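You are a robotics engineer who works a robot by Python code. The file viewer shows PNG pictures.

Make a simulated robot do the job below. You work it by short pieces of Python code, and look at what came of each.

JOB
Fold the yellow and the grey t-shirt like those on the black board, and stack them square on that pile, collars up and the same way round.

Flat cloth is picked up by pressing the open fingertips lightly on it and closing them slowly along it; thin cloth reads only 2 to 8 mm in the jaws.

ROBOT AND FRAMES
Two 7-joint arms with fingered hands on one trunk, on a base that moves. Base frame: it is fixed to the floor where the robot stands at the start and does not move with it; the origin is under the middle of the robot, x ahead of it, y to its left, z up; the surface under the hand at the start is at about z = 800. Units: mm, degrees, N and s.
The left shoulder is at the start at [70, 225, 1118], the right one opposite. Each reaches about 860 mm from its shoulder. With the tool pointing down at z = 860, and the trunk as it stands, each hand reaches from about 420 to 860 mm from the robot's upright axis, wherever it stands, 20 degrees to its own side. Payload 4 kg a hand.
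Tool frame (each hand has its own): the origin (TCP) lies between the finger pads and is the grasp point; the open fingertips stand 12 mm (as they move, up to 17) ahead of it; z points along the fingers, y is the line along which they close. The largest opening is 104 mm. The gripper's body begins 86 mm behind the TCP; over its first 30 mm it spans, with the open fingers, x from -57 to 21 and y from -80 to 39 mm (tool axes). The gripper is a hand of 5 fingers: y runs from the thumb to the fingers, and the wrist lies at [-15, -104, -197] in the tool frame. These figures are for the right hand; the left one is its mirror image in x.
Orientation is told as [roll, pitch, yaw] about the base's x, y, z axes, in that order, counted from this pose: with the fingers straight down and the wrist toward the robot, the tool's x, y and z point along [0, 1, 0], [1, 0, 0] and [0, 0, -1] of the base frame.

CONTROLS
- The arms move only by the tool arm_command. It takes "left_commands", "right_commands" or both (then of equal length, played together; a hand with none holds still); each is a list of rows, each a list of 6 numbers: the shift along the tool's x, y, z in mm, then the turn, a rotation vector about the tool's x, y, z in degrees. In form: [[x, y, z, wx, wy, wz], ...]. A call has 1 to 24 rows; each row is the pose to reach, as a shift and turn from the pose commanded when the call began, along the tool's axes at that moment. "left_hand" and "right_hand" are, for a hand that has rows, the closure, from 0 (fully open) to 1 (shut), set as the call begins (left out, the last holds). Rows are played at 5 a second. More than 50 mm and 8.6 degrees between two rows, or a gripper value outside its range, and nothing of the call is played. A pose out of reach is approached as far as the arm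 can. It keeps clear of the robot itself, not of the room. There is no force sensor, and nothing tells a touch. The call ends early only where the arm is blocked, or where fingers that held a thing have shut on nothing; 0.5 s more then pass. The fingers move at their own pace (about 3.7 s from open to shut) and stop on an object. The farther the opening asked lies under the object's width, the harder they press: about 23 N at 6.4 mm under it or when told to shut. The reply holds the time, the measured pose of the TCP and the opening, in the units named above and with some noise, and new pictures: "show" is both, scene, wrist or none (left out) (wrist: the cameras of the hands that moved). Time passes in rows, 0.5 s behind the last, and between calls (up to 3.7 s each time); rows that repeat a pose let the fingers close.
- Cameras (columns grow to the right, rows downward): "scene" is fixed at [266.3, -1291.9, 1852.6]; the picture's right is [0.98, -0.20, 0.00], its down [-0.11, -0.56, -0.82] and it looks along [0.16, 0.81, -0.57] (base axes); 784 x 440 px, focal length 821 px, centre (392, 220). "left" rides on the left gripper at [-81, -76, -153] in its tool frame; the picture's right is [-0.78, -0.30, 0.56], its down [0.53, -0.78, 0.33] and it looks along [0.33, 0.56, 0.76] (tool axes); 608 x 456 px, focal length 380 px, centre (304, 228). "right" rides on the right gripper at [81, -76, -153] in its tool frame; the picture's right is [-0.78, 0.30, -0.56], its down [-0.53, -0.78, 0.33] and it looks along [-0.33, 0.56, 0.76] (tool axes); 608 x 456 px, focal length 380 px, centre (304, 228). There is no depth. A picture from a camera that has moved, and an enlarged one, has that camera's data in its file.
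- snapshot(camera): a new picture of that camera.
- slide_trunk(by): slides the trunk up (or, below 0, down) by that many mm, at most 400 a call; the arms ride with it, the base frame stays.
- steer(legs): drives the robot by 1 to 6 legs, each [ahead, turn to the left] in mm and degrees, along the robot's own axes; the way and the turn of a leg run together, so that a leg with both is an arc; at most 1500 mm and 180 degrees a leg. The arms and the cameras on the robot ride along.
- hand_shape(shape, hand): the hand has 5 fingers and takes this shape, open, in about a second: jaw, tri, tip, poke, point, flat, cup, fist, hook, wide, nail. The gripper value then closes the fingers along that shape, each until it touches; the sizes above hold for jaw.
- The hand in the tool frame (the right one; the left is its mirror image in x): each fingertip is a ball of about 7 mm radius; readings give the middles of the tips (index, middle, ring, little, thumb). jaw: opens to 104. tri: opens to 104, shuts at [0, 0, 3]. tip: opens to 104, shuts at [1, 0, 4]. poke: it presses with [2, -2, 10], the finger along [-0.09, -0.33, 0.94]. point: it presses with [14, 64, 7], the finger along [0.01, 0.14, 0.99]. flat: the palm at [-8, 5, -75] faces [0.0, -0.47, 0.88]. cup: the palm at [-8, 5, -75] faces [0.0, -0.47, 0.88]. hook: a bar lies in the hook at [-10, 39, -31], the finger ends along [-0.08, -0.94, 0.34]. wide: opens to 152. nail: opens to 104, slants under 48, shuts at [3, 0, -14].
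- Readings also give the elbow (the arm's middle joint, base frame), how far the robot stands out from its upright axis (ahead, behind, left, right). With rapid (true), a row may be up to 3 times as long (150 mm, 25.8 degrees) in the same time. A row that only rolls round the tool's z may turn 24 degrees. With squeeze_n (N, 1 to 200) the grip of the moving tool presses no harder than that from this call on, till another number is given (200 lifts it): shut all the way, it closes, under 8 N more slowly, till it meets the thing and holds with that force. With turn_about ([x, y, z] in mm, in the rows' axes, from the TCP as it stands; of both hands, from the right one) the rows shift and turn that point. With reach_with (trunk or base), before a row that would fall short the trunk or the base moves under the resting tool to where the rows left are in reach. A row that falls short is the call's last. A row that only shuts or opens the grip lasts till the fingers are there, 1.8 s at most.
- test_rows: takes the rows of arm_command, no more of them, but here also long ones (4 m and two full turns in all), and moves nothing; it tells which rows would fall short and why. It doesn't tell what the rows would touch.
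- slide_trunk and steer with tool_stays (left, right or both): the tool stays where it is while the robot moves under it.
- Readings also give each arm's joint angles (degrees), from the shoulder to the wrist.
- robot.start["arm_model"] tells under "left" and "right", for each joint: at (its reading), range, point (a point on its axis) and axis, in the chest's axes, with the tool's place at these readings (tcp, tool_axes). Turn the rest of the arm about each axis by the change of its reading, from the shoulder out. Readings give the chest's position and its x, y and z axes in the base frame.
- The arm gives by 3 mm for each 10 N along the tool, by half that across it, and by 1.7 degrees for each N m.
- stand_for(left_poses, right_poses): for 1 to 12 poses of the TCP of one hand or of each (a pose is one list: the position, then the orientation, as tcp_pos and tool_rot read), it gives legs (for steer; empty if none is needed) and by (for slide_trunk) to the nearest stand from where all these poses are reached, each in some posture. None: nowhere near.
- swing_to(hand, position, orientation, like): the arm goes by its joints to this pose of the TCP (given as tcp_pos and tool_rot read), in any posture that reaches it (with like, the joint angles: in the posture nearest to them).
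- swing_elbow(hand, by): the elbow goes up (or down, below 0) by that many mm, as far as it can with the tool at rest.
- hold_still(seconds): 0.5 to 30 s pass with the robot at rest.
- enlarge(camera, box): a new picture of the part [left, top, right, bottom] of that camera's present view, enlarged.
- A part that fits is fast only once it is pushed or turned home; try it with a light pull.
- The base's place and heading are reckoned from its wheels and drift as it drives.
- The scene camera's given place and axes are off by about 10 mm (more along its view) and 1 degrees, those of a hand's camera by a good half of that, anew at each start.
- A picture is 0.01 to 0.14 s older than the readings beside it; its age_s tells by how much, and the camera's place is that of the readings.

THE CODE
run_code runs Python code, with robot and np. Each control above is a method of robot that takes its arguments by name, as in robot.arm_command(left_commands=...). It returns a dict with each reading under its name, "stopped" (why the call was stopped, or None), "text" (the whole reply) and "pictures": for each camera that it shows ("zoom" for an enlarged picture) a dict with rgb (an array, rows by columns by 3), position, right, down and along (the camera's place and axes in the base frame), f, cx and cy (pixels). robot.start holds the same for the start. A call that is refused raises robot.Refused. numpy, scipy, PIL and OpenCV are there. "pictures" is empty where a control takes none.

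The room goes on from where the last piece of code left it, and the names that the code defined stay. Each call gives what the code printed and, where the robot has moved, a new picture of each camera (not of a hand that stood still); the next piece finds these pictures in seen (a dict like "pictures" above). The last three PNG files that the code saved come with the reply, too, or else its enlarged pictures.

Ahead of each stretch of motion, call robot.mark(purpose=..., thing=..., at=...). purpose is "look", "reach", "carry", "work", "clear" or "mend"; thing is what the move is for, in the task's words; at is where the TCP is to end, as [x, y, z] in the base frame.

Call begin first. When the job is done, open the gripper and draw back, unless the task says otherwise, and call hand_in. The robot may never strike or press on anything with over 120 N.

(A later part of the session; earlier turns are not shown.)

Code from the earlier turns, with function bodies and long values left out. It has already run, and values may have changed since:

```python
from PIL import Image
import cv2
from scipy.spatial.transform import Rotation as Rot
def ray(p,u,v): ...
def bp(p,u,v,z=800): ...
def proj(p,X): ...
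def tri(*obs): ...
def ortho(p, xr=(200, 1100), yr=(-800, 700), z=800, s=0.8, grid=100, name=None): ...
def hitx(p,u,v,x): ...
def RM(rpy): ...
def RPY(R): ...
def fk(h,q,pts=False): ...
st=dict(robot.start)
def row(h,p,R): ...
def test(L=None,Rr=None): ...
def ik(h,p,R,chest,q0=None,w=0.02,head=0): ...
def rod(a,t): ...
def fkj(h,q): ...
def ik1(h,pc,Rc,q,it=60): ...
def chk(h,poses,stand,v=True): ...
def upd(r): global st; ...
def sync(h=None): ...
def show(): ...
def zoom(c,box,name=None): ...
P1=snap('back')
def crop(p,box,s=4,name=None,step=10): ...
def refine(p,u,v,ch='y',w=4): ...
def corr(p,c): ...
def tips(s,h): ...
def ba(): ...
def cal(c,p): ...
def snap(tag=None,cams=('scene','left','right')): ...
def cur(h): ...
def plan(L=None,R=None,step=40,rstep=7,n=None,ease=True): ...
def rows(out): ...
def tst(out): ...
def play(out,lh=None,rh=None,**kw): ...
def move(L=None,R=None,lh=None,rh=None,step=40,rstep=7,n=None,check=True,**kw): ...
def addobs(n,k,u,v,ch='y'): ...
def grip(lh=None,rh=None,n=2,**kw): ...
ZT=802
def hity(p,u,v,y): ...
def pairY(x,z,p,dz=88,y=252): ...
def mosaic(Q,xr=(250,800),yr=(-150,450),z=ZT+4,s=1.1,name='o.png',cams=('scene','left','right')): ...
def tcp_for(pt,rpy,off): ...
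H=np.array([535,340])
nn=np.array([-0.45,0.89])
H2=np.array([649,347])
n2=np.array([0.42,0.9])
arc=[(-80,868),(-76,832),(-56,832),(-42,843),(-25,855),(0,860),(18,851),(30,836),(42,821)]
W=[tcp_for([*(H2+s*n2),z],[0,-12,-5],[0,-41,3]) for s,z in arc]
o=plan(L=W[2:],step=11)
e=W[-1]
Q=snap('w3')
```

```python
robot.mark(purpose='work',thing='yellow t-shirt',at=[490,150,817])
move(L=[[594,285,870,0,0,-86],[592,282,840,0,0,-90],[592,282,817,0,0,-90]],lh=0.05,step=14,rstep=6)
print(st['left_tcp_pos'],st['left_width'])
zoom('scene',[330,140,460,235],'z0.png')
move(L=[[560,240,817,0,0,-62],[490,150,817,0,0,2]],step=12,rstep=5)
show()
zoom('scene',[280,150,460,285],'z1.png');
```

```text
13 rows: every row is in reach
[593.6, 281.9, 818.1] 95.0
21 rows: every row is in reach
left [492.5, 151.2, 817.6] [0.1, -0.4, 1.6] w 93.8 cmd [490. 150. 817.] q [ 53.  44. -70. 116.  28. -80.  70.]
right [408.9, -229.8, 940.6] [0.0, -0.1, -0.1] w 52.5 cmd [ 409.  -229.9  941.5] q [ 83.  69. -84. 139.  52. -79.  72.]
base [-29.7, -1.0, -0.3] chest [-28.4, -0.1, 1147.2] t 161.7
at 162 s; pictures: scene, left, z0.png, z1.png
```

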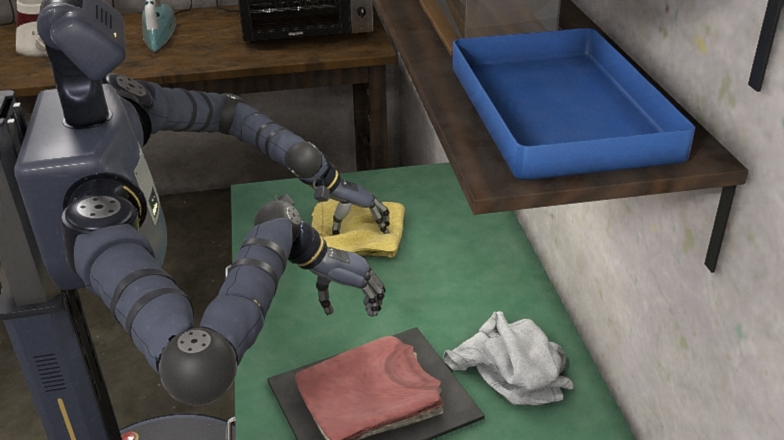

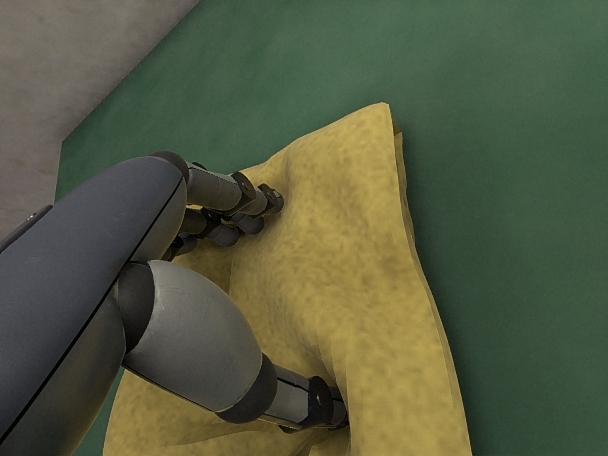

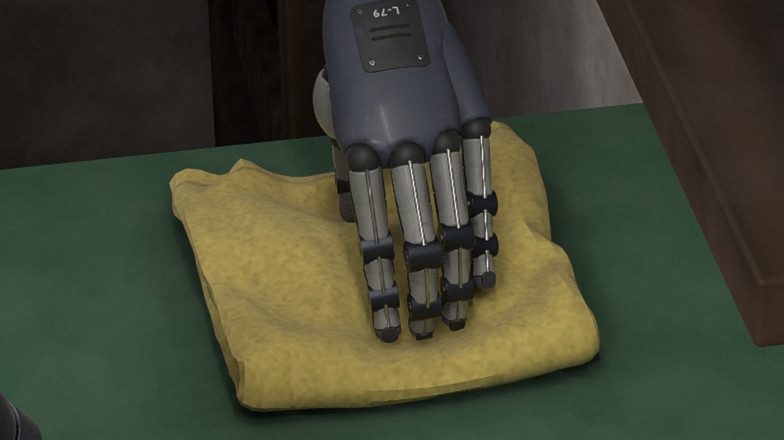

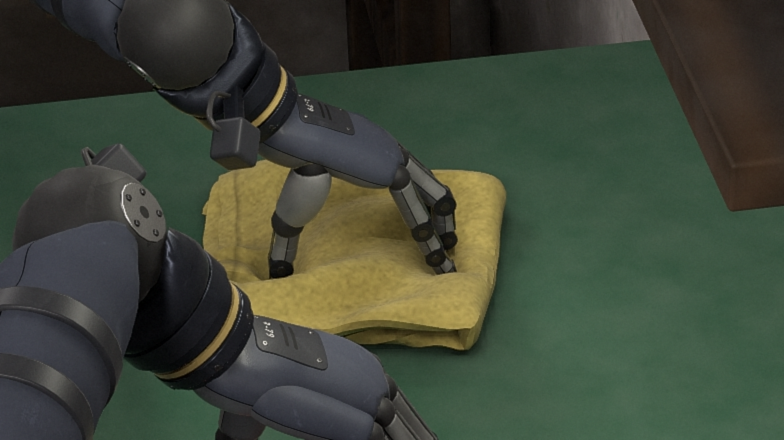

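```python
Q=snap('r1')
zS=cal('scene',zoom('scene',[280,150,460,285]))
a=ortho(zS,xr=(330,660),yr=(0,320),z=ZT+18,s=2,grid=20)
b=ortho(Q['left'],xr=(330,660),yr=(0,320),z=ZT+18,s=2,grid=20)
Image.fromarray(np.hstack([a,b])).save('o.png')
```

```text
at 162 s; pictures: o.png
```

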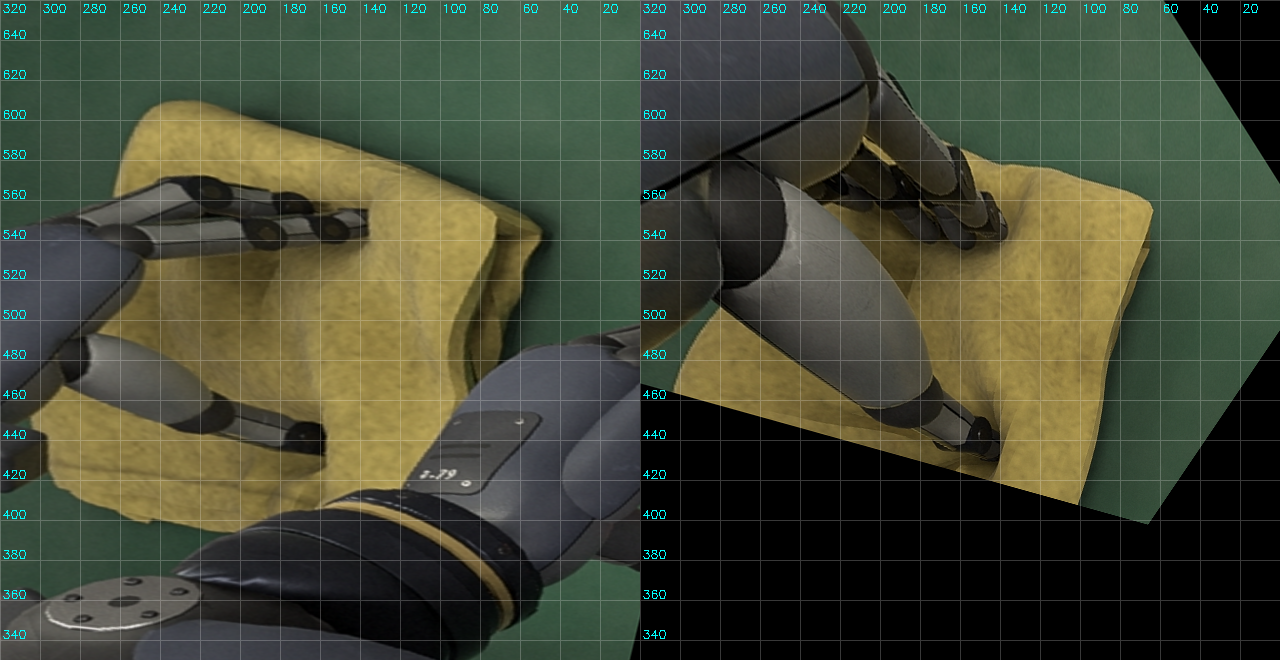

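```python
R1=cal('right',P1['right']);S1=cal('scene',P1['scene'])
print('neck L',tri((R1,211,265.5),(S1,413,345.5)),'neck R',tri((R1,269.5,281.5),(S1,440.5,382)))
a=ortho(R1,xr=(260,600),yr=(-480,-160),z=836,s=2,grid=20)
b=ortho(S1,xr=(260,600),yr=(-480,-160),z=836,s=2,grid=20)
Image.fromarray(np.hstack([a,b])).save('o.png')
def ori(h,psi,pitch,yaw_in=10,roll=15):
    s=1 if h=='right' else -1
    M=Rot.from_euler('z',psi,degrees=True)*Rot.from_euler('y',pitch,degrees=True)*Rot.from_euler('z',s*yaw_in,degrees=True)*Rot.from_euler('x',s*roll,degrees=True)
    return list(M.as_euler('xyz',degrees=True))
def pair(c,z,psi,pitch,half=62,**k):
    l=np.array([-np.sin(np.radians(psi)),np.cos(np.radians(psi))])
    return [*(np.array(c)+half*l),z]+ori('left',psi,pitch,**k),[*(np.array(c)-half*l),z]+ori('right',psi,pitch,**k)
W=[pair([565,160],815,-17,3),pair([480,160],1060,-10,0)]
print(chk('left',[w[0] for w in W],[-28,0,1148,0],0),chk('right',[w[1] for w in W],[-28,0,1148,0],0))
W=[pair([500,-300],1075,16,0),pair([420,-322],980,16,-20),pair([322,-352],860,16,-35)]
for stand in([-160,0,1148,-35],[-160,0,1148,-20],[-200,-60,1148,-25],[-130,0,1148,-45],[-160,0,1230,-35],[-250,-150,1148,-10]):
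    print(stand,chk('left',[w[0] for w in W],stand,0),chk('right',[w[1] for w in W],stand,0))
```

```text
neck L (array([ 518. , -243.9,  840.5]), [0.4, 0.4]) neck R (array([ 543.7, -344.1,  843.4]), [1.4, 1.4])
[60, 33] [29, 35]
[-160, 0, 1148, -35] [27, 7, 14] [-196, 29, 43]
[-160, 0, 1148, -20] [31, 14, 8] [-140, 54, 54]
[-200, -60, 1148, -25] [31, 15, 18] [-210, 39, 45]
[-130, 0, 1148, -45] [22, 6, 14] [-211, 17, 35]
[-160, 0, 1230, -35] [27, 13, 17] [-196, 27, 51]
[-250, -150, 1148, -10] [34, 29, 24] [-136, 53, 47]
at 162 s; pictures: o.png
```

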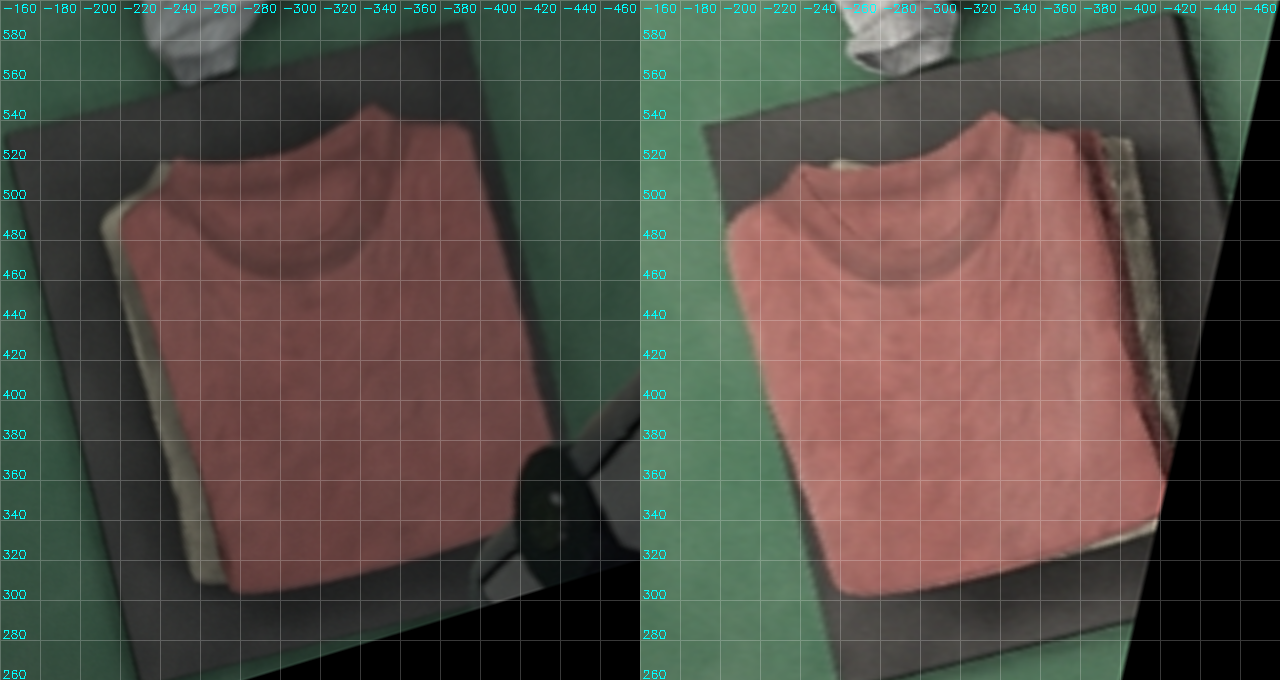

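```python
W=[pair([535,-296],1075,15,-25),pair([420,-327],980,15,-28),pair([330,-352],865,15,-32)]
for stand in([-130,0,1148,-15],[-130,0,1148,-25],[-100,0,1148,-25],[-100,0,1148,-35],[-70,0,1148,-35],[-100,0,1230,-25],[-130,-100,1148,-15],[-180,-200,1148,0],[-180,-300,1148,0]):
    print(stand,chk('left',[w[0] for w in W],stand,0),chk('right',[w[1] for w in W],stand,0))
chk('left',[[round(float(x)) for x in w[0]] for w in W],[-110,0,1200,-25]);chk('right',[[round(float(x)) for x in w[1]] for w in W],[-110,0,1200,-25])
```

```text
[-130, 0, 1148, -15] [25, 11, 4] [50, 59, 51]
[-130, 0, 1148, -25] [20, 9, 9] [27, 56, 60]
[-100, 0, 1148, -25] [18, 11, 7] [38, 61, 48]
[-100, 0, 1148, -35] [14, 11, 10] [-1, 44, 54]
[-70, 0, 1148, -35] [13, 8, 8] [26, 50, 57]
[-100, 0, 1230, -25] [15, 15, 10] [39, 59, 54]
[-130, -100, 1148, -15] [24, 10, 14] [48, 47, 37]
[-180, -200, 1148, 0] [35, 24, 23] [59, 38, 27]
[-180, -300, 1148, 0] [42, 27, 21] [49, 36, 24]
l [519, -236, 1075, -10, -25, 4] margin 16 [ 79.  16. -75.  92.  15. -99.  91.] el [ 366.  104. 1141.] wr [ 340. -199. 1204.]
l [404, -267, 980, -10, -28, 4] margin 14 [ 34.  -9. -50.  98. -41. -97.  65.] el [195.  34. 939.] wr [ 219. -231. 1100.]
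l [314, -292, 865, -9, -31, 3] margin 10 [ 18. -13. -60.  87. -58. -90.  80.] el [109.  45. 902.] wr [ 123. -256.  976.]
r [551, -356, 1075, 10, -25, 26] margin 37 [ 75.  14. -43.  45.  91. -60. -38.] el [ 118. -426. 1130.] wr [ 415. -477. 1205.]
r [436, -387, 980, 10, -28, 26] margin 58 [ 52.  35. -43.  77.  98. -50. -37.] el [ -11. -493. 1043.] wr [ 294. -511. 1100.]
r [346, -412, 865, 9, -31, 27] margin 53 [ 66.  55. -94.  82.  -9.  27.  84.] el [ -80. -546. 1114.] wr [ 199. -538.  976.]
at 162 s; pictures: none, as the robot has not moved
```

```python
l,r=pair([567,158],865,-17,3,half=60)
robot.mark(purpose='reach',thing='yellow t-shirt',at=[l[0],l[1],815])
move(L=[[492,152,850,0,0,2],[545,215,885,-8,1,-15],l],R=[[430,-170,940,0,0,0],[520,30,905,10,1,-5],r],lh=0.64,rh=0.64,step=32)
show()
Q=snap('p0')
a=ortho(Q['left'],xr=(400,660),yr=(20,300),z=ZT+14,s=2.3,grid=20)
b=ortho(Q['right'],xr=(400,660),yr=(20,300),z=ZT+14,s=2.3,grid=20)
Image.fromarray(np.hstack([a,b])).save('o.png')
print(tips(st,'left'),tips(st,'right'))
```

```text
14 rows: every row is in reach
left [586.1, 215.5, 863.1] [-15.6, 2.7, -27.3] w 37.7 cmd [584.5 215.4 865. ] q [ 60.  47. -60.  82.  83. -59.   4.]
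right [548.5, 101.0, 864.0] [15.4, 2.8, -6.8] w 38.1 cmd [549.5 100.6 865. ] q [ 74.   8. -86.  86.  40. -75.  94.]
base [-29.7, -1.0, -0.3] chest [-28.4, 0.1, 1147.2] t 165.4
[[606.8 197.6 859. ]
 [612.7 212.6 855.1]
 [620.3 226.3 853.3]
 [631.9 243.5 862.2]
 [562.2 226.6 861.2]] [[575.  104.9 860.3]
 [572.9  88.6 855.4]
 [570.7  71.1 855.4]
 [572.1  53.2 863.1]
 [521.9 104.7 862.8]]
at 165 s; pictures: scene, right, left, o.png
```

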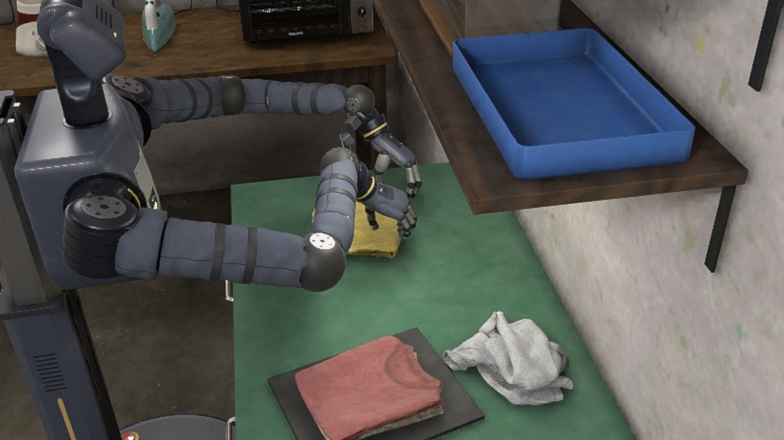

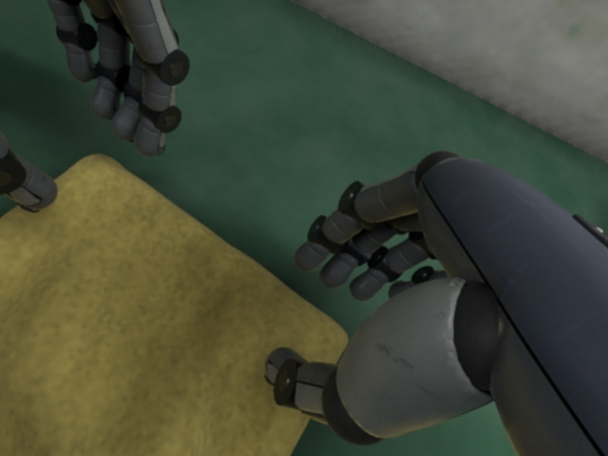

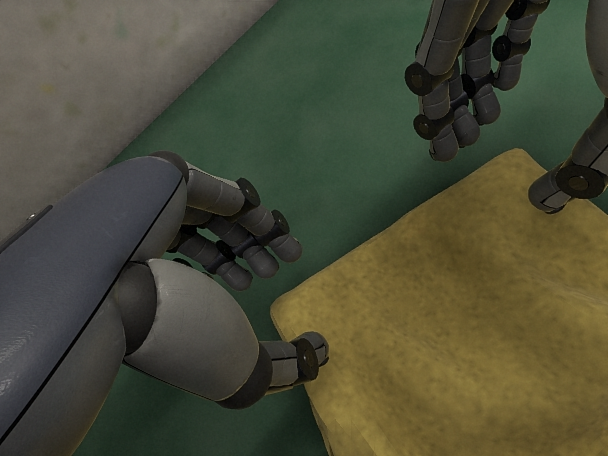

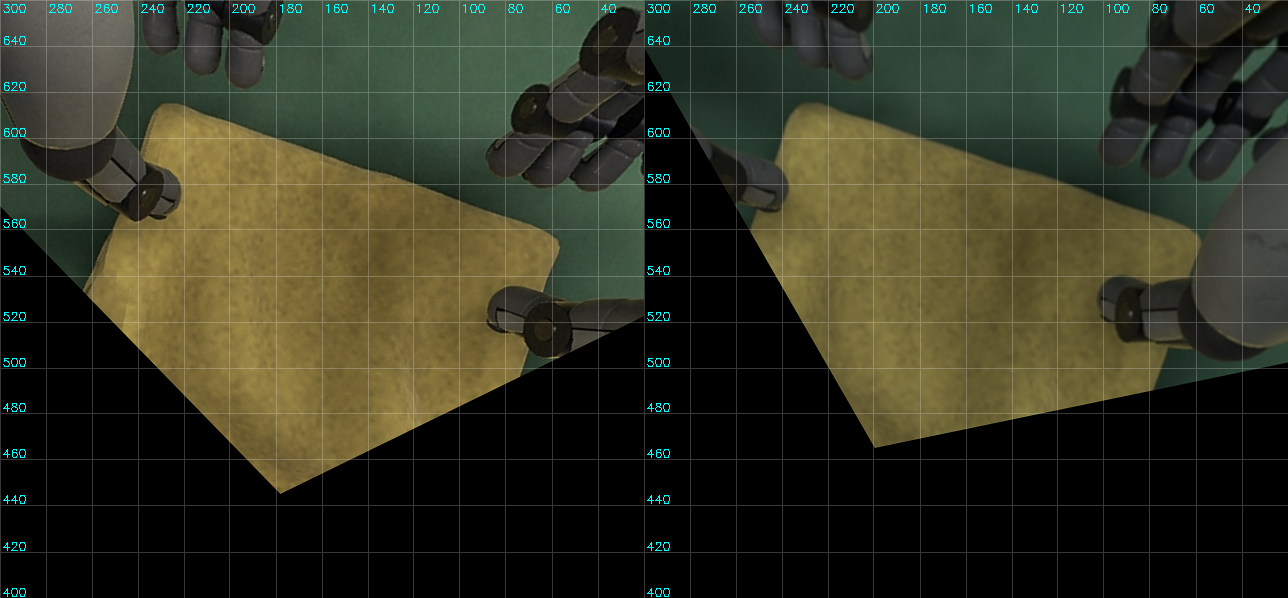

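```python
c=np.array([572,148.]);ax=np.array([np.cos(np.radians(-19)),np.sin(np.radians(-19))])
l,r=pair(c,818,-19,3,half=58);l0,r0=pair(c,845,-19,3,half=58)
move(L=[l0,l],R=[r0,r],step=12,check=False)
print(st['left_tcp_pos'],st['right_tcp_pos'])
a=zoom('left',[180,180,460,390]);b=zoom('right',[160,180,440,390])
Image.fromarray(np.hstack([a['rgb'],b['rgb']])).save('t0.png')
W=[pair(c-ax*min(12,2.6*(i+1)),818,-19,3,half=58) for i in range(9)]
play({'left':np.array([w[0] for w in W]),'right':np.array([w[1] for w in W])},1,1,squeeze_n=18)
show()
a=zoom('left',[180,180,460,390]);b=zoom('right',[160,180,440,390])
Image.fromarray(np.hstack([a['rgb'],b['rgb']])).save('t1.png')
zoom('scene',[330,190,440,270],'z1.png');
```

```text
[592.8, 203.3, 818.2] [552.9, 93.3, 817.4]
left [580.8, 207.1, 818.7] [-15.7, 2.6, -29.1] w 0.0 cmd [579.5 206.7 818. ] q [ 56.  45. -61.  80.  82. -55.   1.]
right [541.3, 97.2, 818.8] [15.5, 2.7, -8.8] w 0.0 cmd [541.8  97.1 818. ] q [ 69.   8. -88.  85.  35. -73.  98.]
base [-29.7, -1.0, -0.3] chest [-29.3, -0.0, 1147.2] t 169.3
at 170 s; pictures: scene, right, left, t0.png, t1.png, z1.png
```

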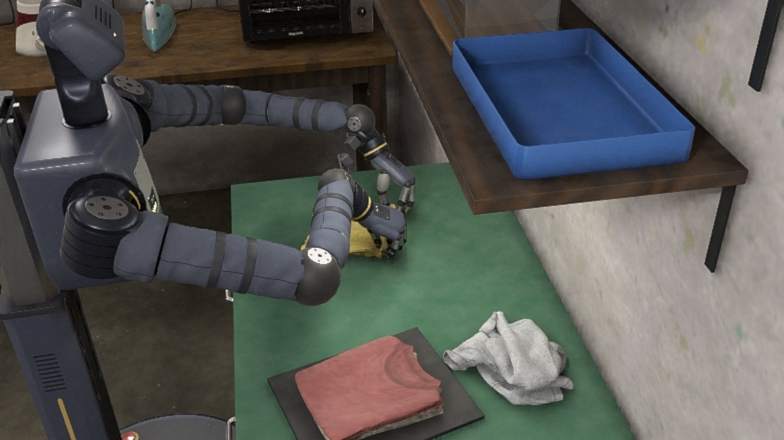

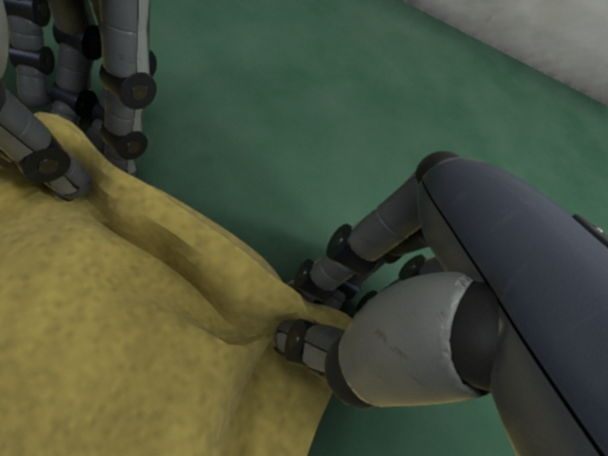

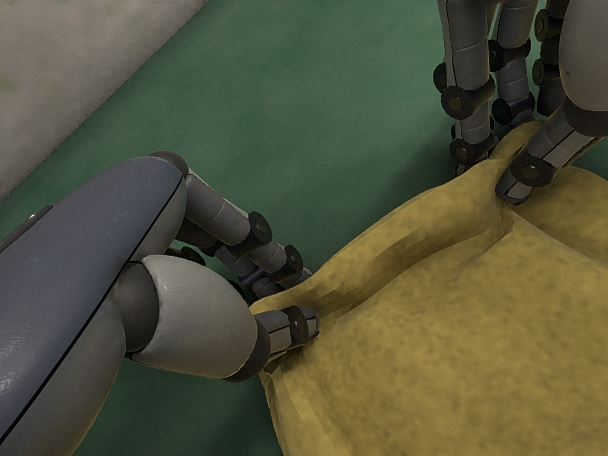

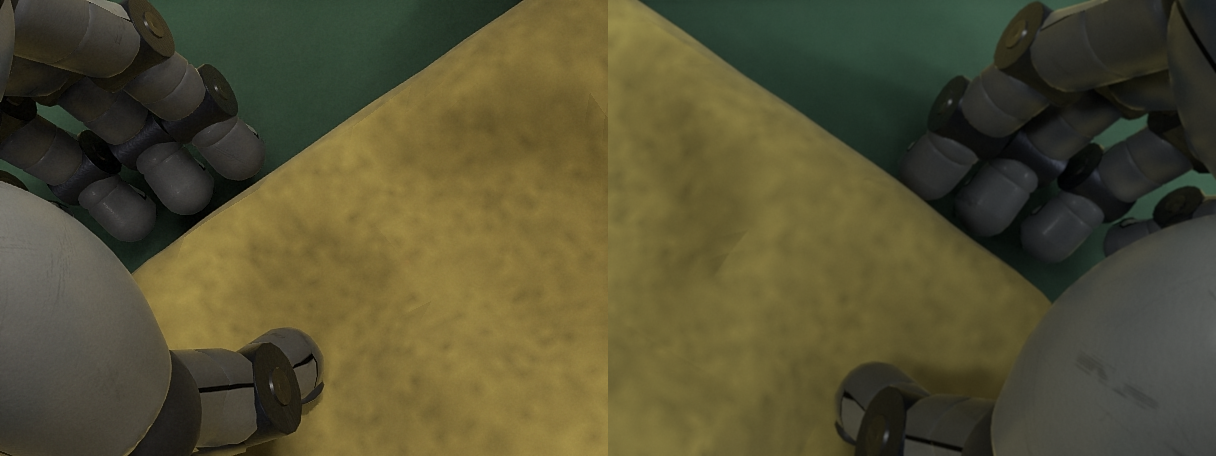

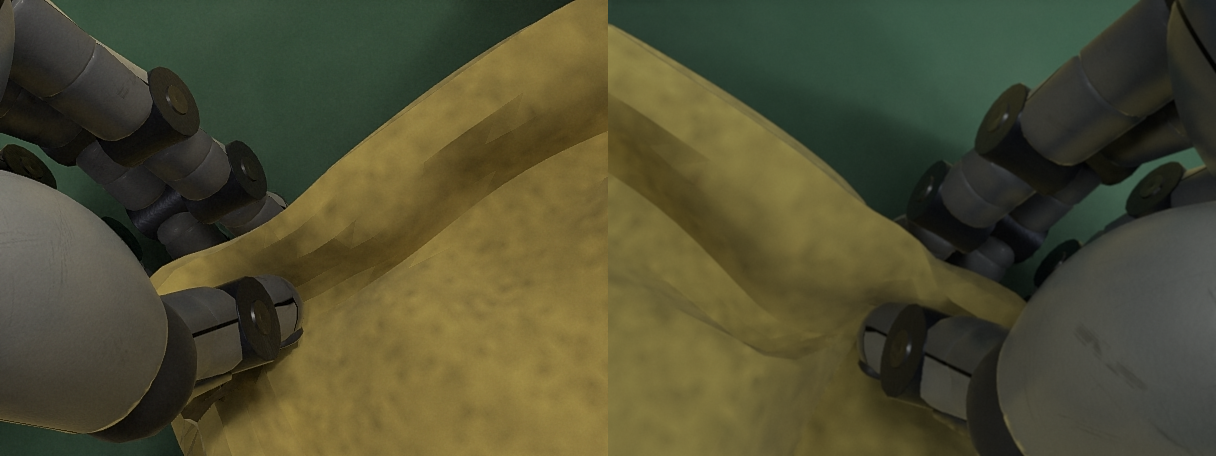

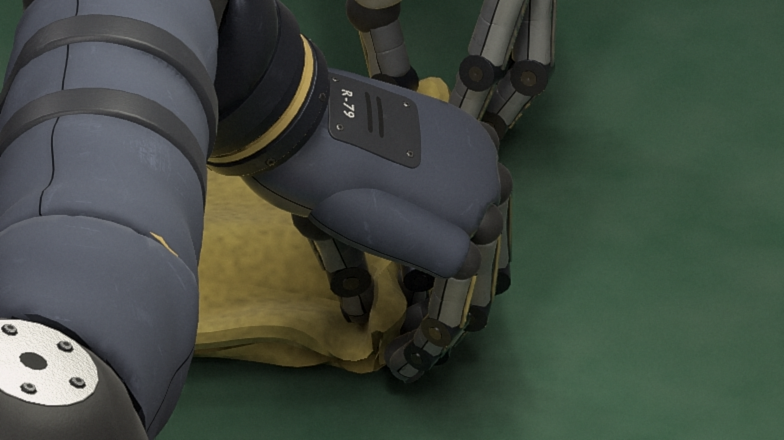

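```python
c0=c-ax*12
W=[pair(c0-ax*5,860,-19,2,half=58),pair(c0-ax*45,950,-17,-3,half=58),pair([480,150],1030,-8,-10,half=58),pair([480,110],1085,0,-15,half=58)]
robot.mark(purpose='carry',thing='yellow t-shirt',at=[330,-352,865])
move(L=[w[0] for w in W],R=[w[1] for w in W],step=20)
show()
Q=snap('p1')
zoom('scene',[260,80,460,290],'z1.png');
```

```text
18 rows: every row is in reach
left [481.5, 169.4, 1083.6] [-12.6, -15.0, -10.6] w 0.0 cmd [ 480.  168. 1085.] q [ 73.  60. -51. 128.  64. -74.  56.]
right [479.3, 52.0, 1084.4] [12.2, -14.9, 10.3] w 0.0 cmd [ 480.   52. 1085.] q [ 92.  22. -74. 117.  49. -86.  84.]
base [-29.7, -1.0, -0.3] chest [-28.2, -0.0, 1146.9] t 173.8
at 174 s; pictures: scene, right, left, z1.png
```

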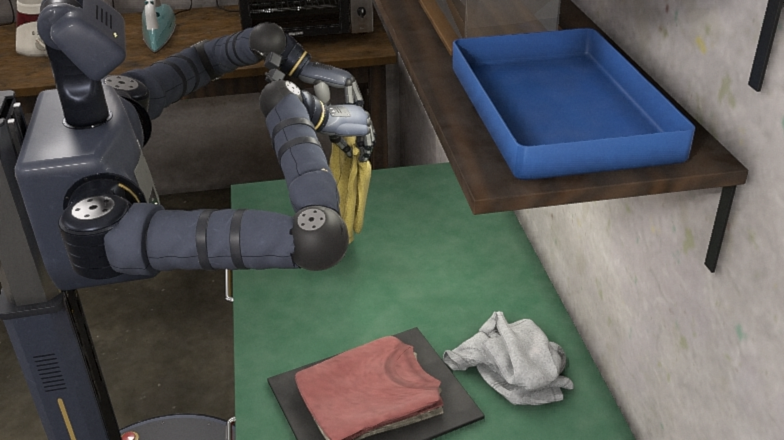

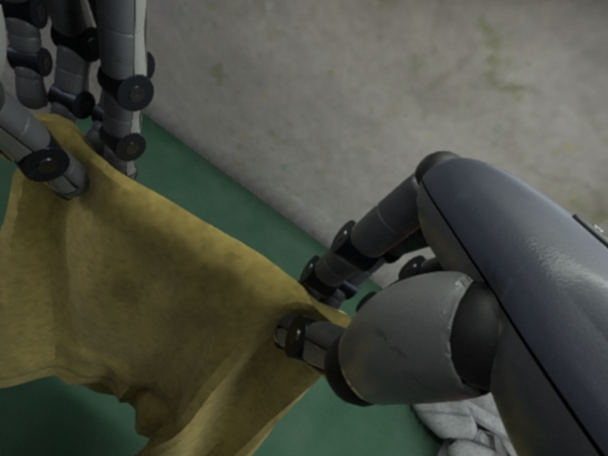

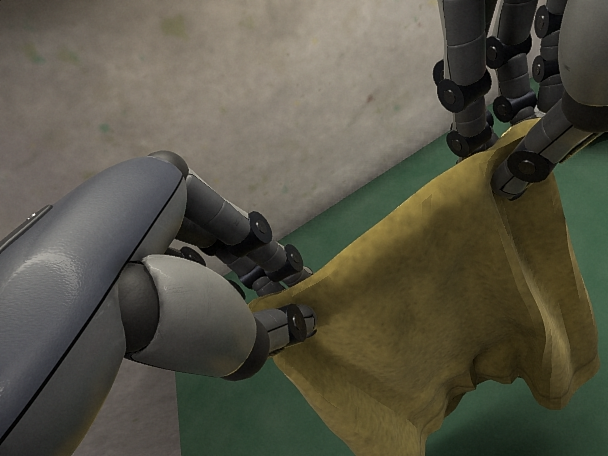

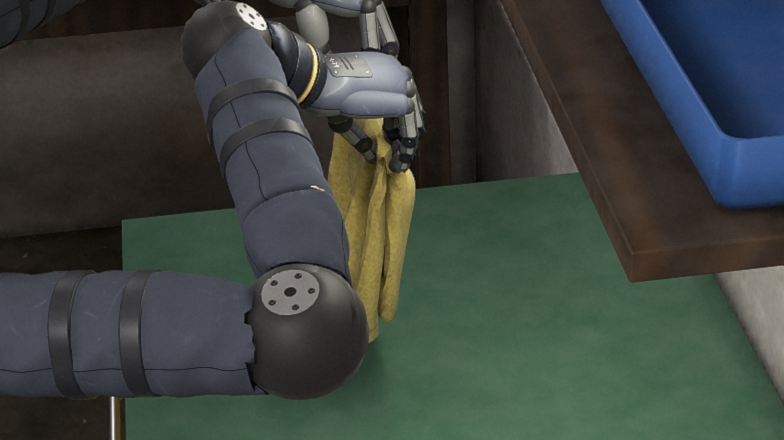

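```python
upd(robot.steer(legs=[[-85,-25]]));sync();show()
PC=np.array([318,-356.]);PSI=15;pax=np.array([np.cos(np.radians(PSI)),np.sin(np.radians(PSI))])
W=[pair(PC+pax*s,z,PSI,p,half=58) for s,z,p in[(225,1085,-25),(200,1035,-26),(110,965,-29),(50,900,-33),(22,868,-35)]]
o=plan([w[0] for w in W],[w[1] for w in W],step=22);tst(o)
Q=snap('p2')
```

```text
left [424.0, -46.5, 1083.2] [-12.7, -15.0, -35.9] w 0.0 cmd [ 424.   -46.5 1083.2] q [ 73.  60. -51. 128.  64. -74.  56.]
right [372.2, -152.2, 1083.6] [12.1, -14.8, -15.0] w 0.0 cmd [ 372.2 -152.2 1083.6] q [ 92.  22. -74. 117.  49. -86.  84.]
base [-112.1, 21.1, -25.4] chest [-108.9, 18.2, 1146.9] t 176.9
28 rows: every row is in reach
at 177 s; pictures: scene, right, left
```

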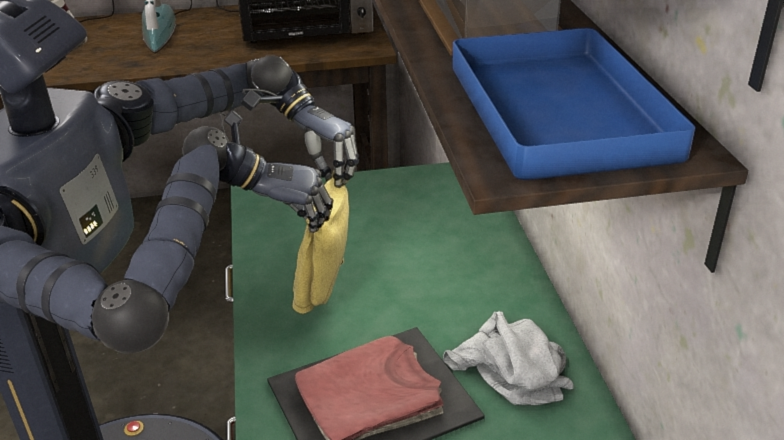

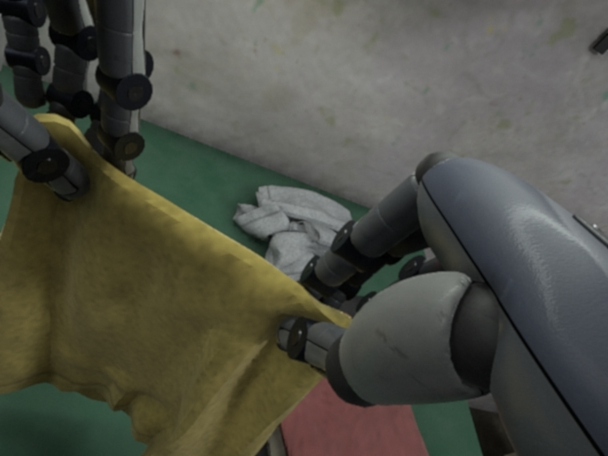

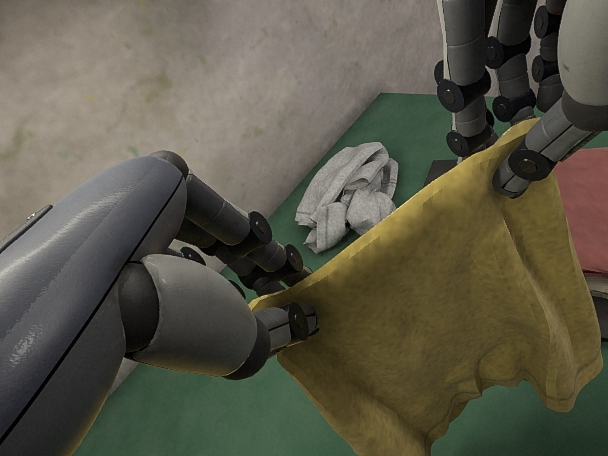

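```python
def overlay(z,name,hs=('left','right')):
    im=z['rgb'].copy()
    for h in hs:
        for X in tips(st,h):
            a=proj(z,X);cv2.circle(im,(int(a[0]),int(a[1])),int(7*z['f']/np.linalg.norm(X-z['position'])),(255,0,0),1)
    Image.fromarray(im).save(name)
overlay(cal('scene',zoom('scene',[285,150,375,240])),'z0.png')
zS=cal('scene',zoom('scene',[260,170,380,330],'z1.png'))
L,R=Q['left'],Q['right']
print('hem mid',tri((L,476,386),(R,48,380)),tri((L,560,410),(R,140,455)))
print('hem right corner',tri((L,603,362),(Q['scene'],296,312)),tri((L,568,410),(Q['scene'],296,312)))
```

```text
hem mid (array([ 342.1,  -60.9, 1043.3]), [1.2, 1.2]) (array([ 334. , -108.1,  925.5]), [10.2, 10.2])
hem right corner (array([ 319.7, -159.3,  887.5]), [2.2, 2.2]) (array([ 325.5, -123.8,  857.8]), [2.1, 2.1])
at 177 s; pictures: z0.png, z1.png
```

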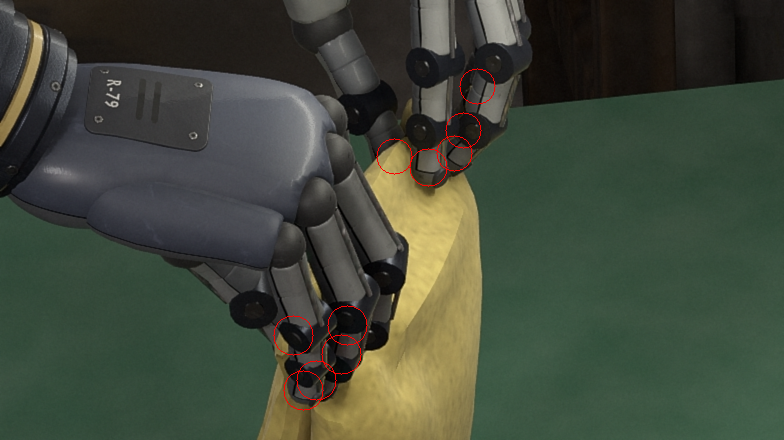

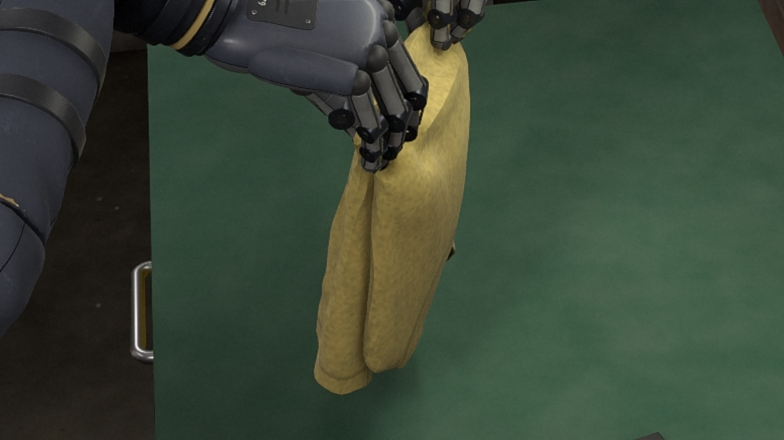

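```python
W=[pair([470,-200],1088,-3,-28,half=58),pair(PC+pax*250,1070,PSI,-40,half=58)]
move(L=[w[0] for w in W],R=[w[1] for w in W],step=20,rstep=4)
show()
Q=snap('p3')
zS=cal('scene',zoom('scene',[340,200,540,420],'z1.png'))
```

```text
17 rows: every row is in reach
left [543.9, -235.5, 1070.3] [-6.7, -39.4, 2.2] w 0.0 cmd [ 544.5 -235.3 1070. ] q [ 81.  12. -77.  88.   3. -98.  86.]
right [573.9, -347.6, 1070.1] [6.5, -39.2, 28.1] w 0.0 cmd [ 574.5 -347.3 1070. ] q [ 78.  16. -51.  42. 113. -49. -53.]
base [-112.2, 21.1, -25.4] chest [-109.3, 17.9, 1145.4] t 181.7
at 182 s; pictures: scene, right, left, z1.png
```

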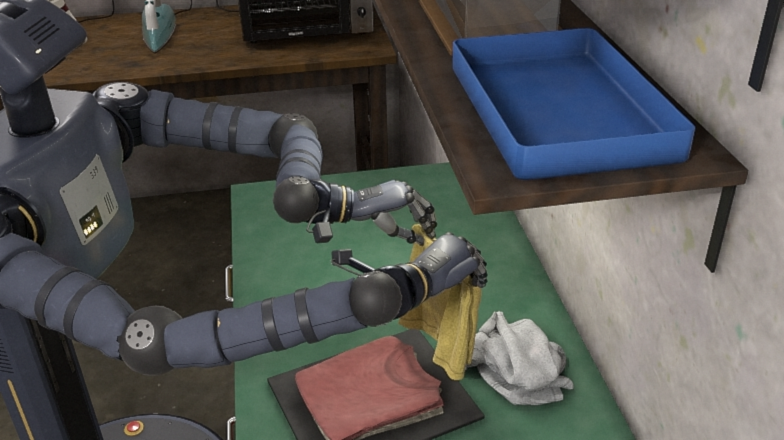

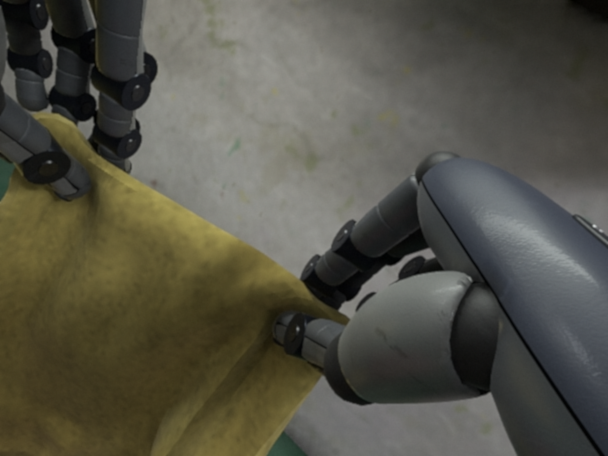

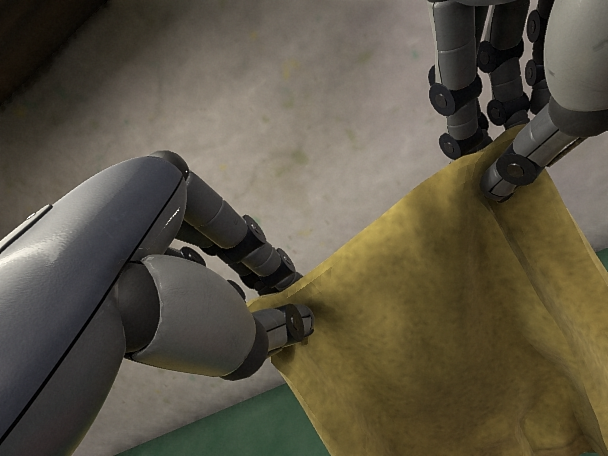

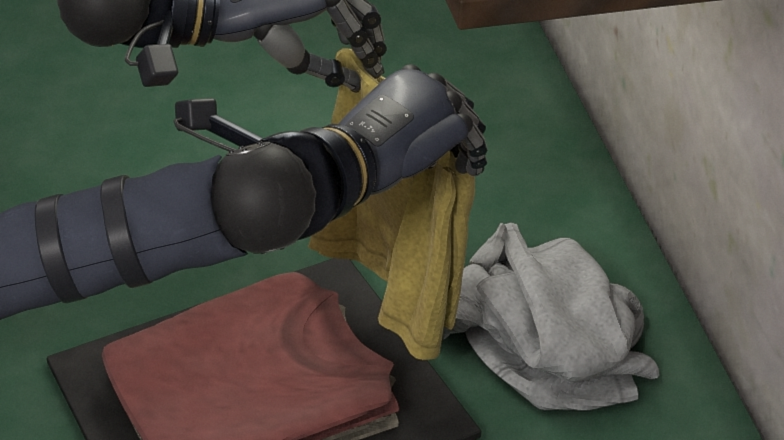

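```python
plat=np.array([-pax[1],pax[0]])
def pf(X): return np.array([(X[:2]-PC)@pax,(X[:2]-PC)@plat,X[2]])
for z in(865,875,885): print(z,[pf(bp(zS,u,v,z)) for u,v in[(308,246),(380,322),(428,360),(452,325)]])
print([pf(bp(zS,u,v,845)) for u,v in[(337,295),(392,362),(297,272),(105,345),(165,435)]])
```

```text
865 [array([214.3,  98.1, 865. ]), array([223.5, -17.5, 865. ]), array([236.5, -75.3, 865. ]), array([275.7, -49.6, 865. ])]
875 [array([209.2,  88. , 875. ]), array([218.3, -26.5, 875. ]), array([231.2, -83.7, 875. ]), array([269.9, -58.3, 875. ])]
885 [array([204.1,  77.8, 885. ]), array([213.1, -35.4, 885. ]), array([225.9, -92.1, 885. ]), array([264.2, -66.9, 885. ])]
[array([217.1,  48.1, 845. ]), array([219.2, -46.2, 845. ]), array([199.5,  91.8, 845. ]), array([ 11.7,  87.9, 845. ]), array([ 17. , -30.2, 845. ])]
at 182 s; pictures: none, as the robot has not moved
```

```python
W=[pair(PC+pax*s,z,PSI,p,half=58) for s,z,p in[(256,1036,-40),(225,1030,-40),(190,1016,-40),(130,972,-40),(85,930,-40)]]
move(L=[w[0] for w in W],R=[w[1] for w in W],step=14,rstep=4)
show()
Q=snap('p4')
zS=cal('scene',zoom('scene',[300,260,520,430],'z1.png'))
```

```text
20 rows: every row is in reach
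left [384.6, -278.1, 930.0] [-6.7, -39.5, 2.2] w 0.0 cmd [ 385.1 -278.   930. ] q [  67.   -2.  -90.   91.   -9. -114.  100.]
right [414.9, -390.7, 930.7] [6.5, -39.2, 28.1] w 0.0 cmd [ 415.1 -390.   930. ] q [ 49.  43. -46.  80. 119. -40. -57.]
base [-112.2, 21.1, -25.4] chest [-109.4, 17.8, 1146.4] t 186.6
at 187 s; pictures: scene, right, left, z1.png
```

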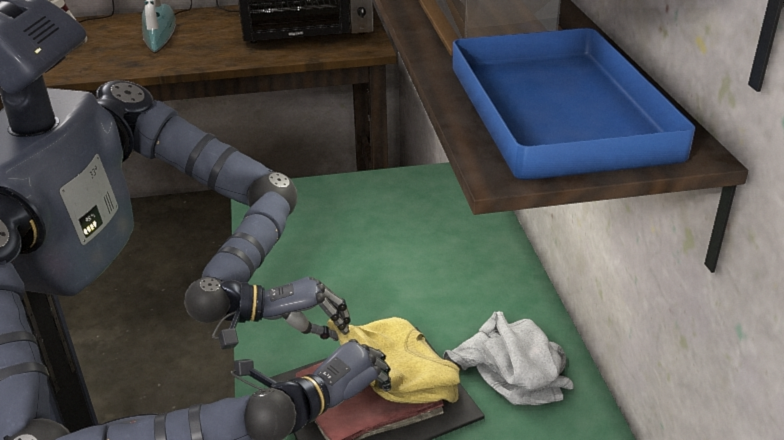

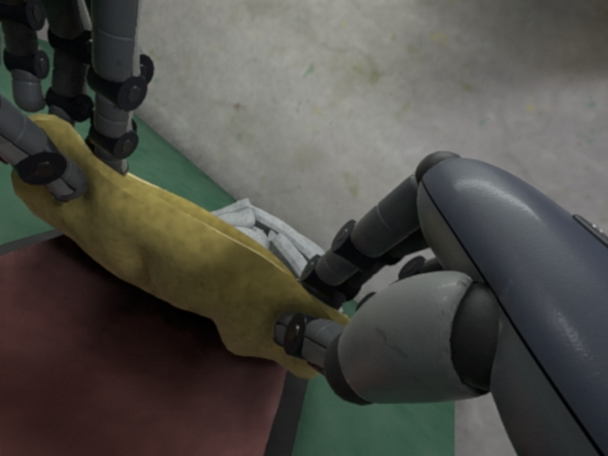

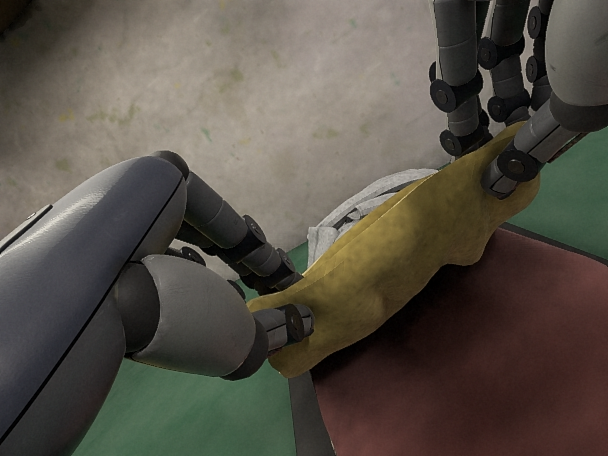

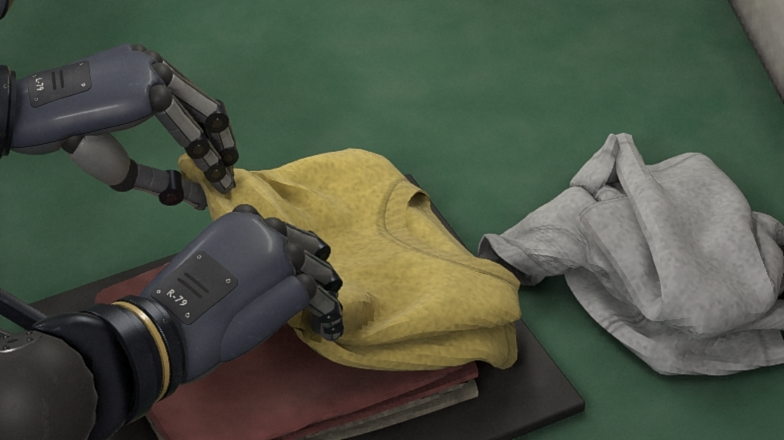

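```python
W=[pair(PC+pax*s,z,PSI,p,half=58) for s,z,p in[(50,903,-38),(24,874,-36)]]
move(L=[w[0] for w in W],R=[w[1] for w in W],step=9,rstep=4)
show()
Q=snap('p5')
zS=cal('scene',zoom('scene',[270,300,500,440],'z1.png'))
```

```text
12 rows: every row is in reach
left [325.4, -293.0, 874.8] [-7.7, -35.4, 2.5] w 0.0 cmd [ 326.2 -293.8  874. ] q [  54.   -8.  -88.   88.  -19. -115.  100.]
right [356.4, -406.0, 875.1] [7.6, -35.7, 27.4] w 0.0 cmd [ 356.2 -405.8  874. ] q [ 39.  49. -43.  85. 122. -40. -62.]
base [-112.2, 21.1, -25.4] chest [-109.6, 17.9, 1146.7] t 189.7
at 190 s; pictures: scene, right, left, z1.png
```

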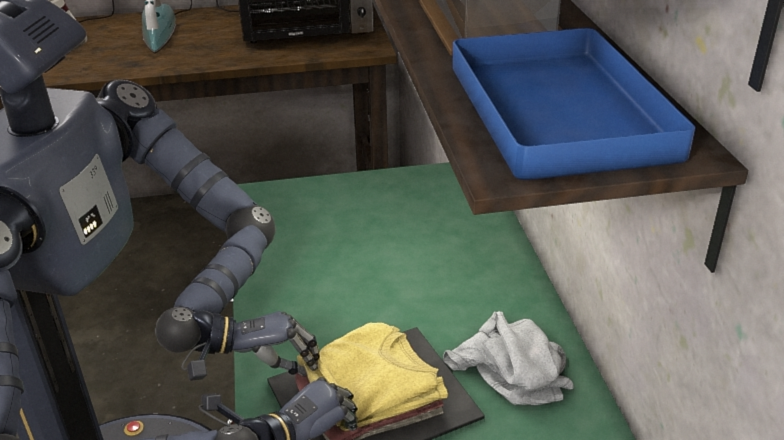

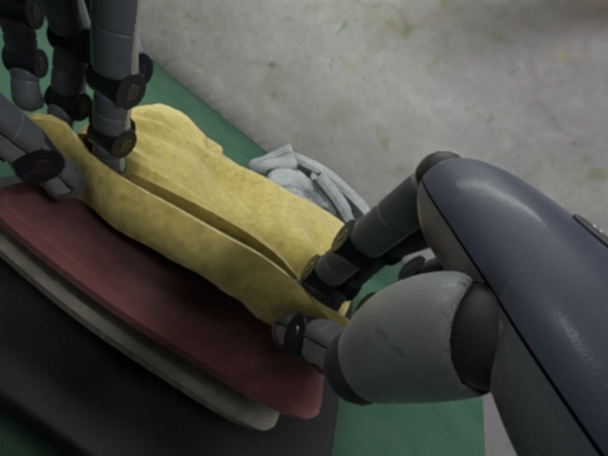

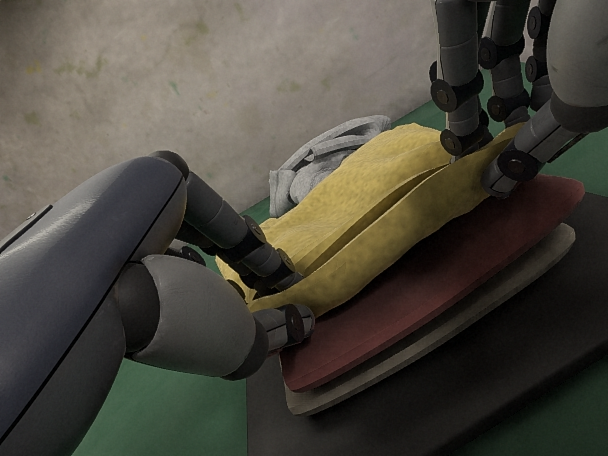

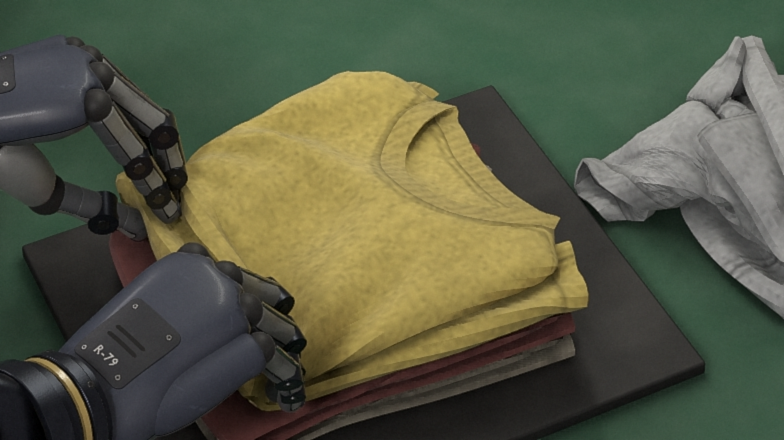

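```python
for z in(855,865): print(z,[pf(bp(zS,u,v,z)) for u,v in[(455,107),(557,218),(587,305),(437,95),(260,405)]])
print('red hem corner',pf(bp(zS,575,322,832)),'board',bp(zS,492,87,810),bp(zS,705,365,810))
L,R=Q['left'],Q['right']
print('red near corners',pf(bp(L,290,388,838)),pf(bp(R,315,415,838)),pf(bp(L,580,185,838)))
print('yellow corners',pf(tri((L,522,124),(zS,250,385))[0]),pf(tri((R,35,114),(zS,118,176))[0]))
```

```text
855 [array([216.9,  75.8, 855. ]), array([224. , -28.9, 855. ]), array([206.2, -91.6, 855. ]), array([212.5,  89.7, 855. ]), array([ 27.6, -72.8, 855. ])]
865 [array([211.8,  66. , 865. ]), array([218.9, -37.7, 865. ]), array([201.2, -99.8, 865. ]), array([207.5,  79.8, 865. ]), array([ 24.4, -81.2, 865. ])]
red hem corner [205.9 -80.4 832. ] board [ 544.1 -165.8  810. ] [ 602.6 -405.7  810. ]
red near corners [ 12.   85.4 838. ] [ 13.5 -90.9 838. ] [ 15.7 -91.9 838. ]
yellow corners [ 20.6 -80.  881. ] [ 17.2  85.3 881.9]
at 190 s; pictures: none, as the robot has not moved
```

```python
robot.mark(purpose='clear',thing='yellow t-shirt',at=[330,-352,950])
seq=[(23,872,-36),(22,871,-35),(20,869,-34),(17,867,-32),(13,865,-30),(9,864,-28),(5,863,-26),(1,862,-24),(-2,862,-23),(-3,872,-23),(5,900,-24),(25,935,-25),(40,950,-25)]
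W=[pair(PC+pax*s,z,PSI,p,half=58) for s,z,p in seq]
o={'left':np.array([w[0] for w in W]),'right':np.array([w[1] for w in W])}
if tst(o): play(o,0.75,0.75)
show()
Q=snap('p6')
zS=cal('scene',zoom('scene',[270,300,500,440],'z1.png'))
```

```text
13 rows: every row is in reach
left [341.1, -288.7, 949.8] [-10.1, -24.4, 3.7] w 26.9 cmd [ 341.6 -289.6  950. ] q [  50.  -10.  -66.   95.  -22. -115.   81.]
right [371.6, -402.0, 950.1] [10.5, -24.6, 26.2] w 28.2 cmd [ 371.6 -401.7  950. ] q [ 58.  50. -54.  86. 110. -48. -35.]
base [-112.2, 21.1, -25.4] chest [-109.6, 17.9, 1147.1] t 192.8
at 193 s; pictures: scene, right, left, z1.png
```

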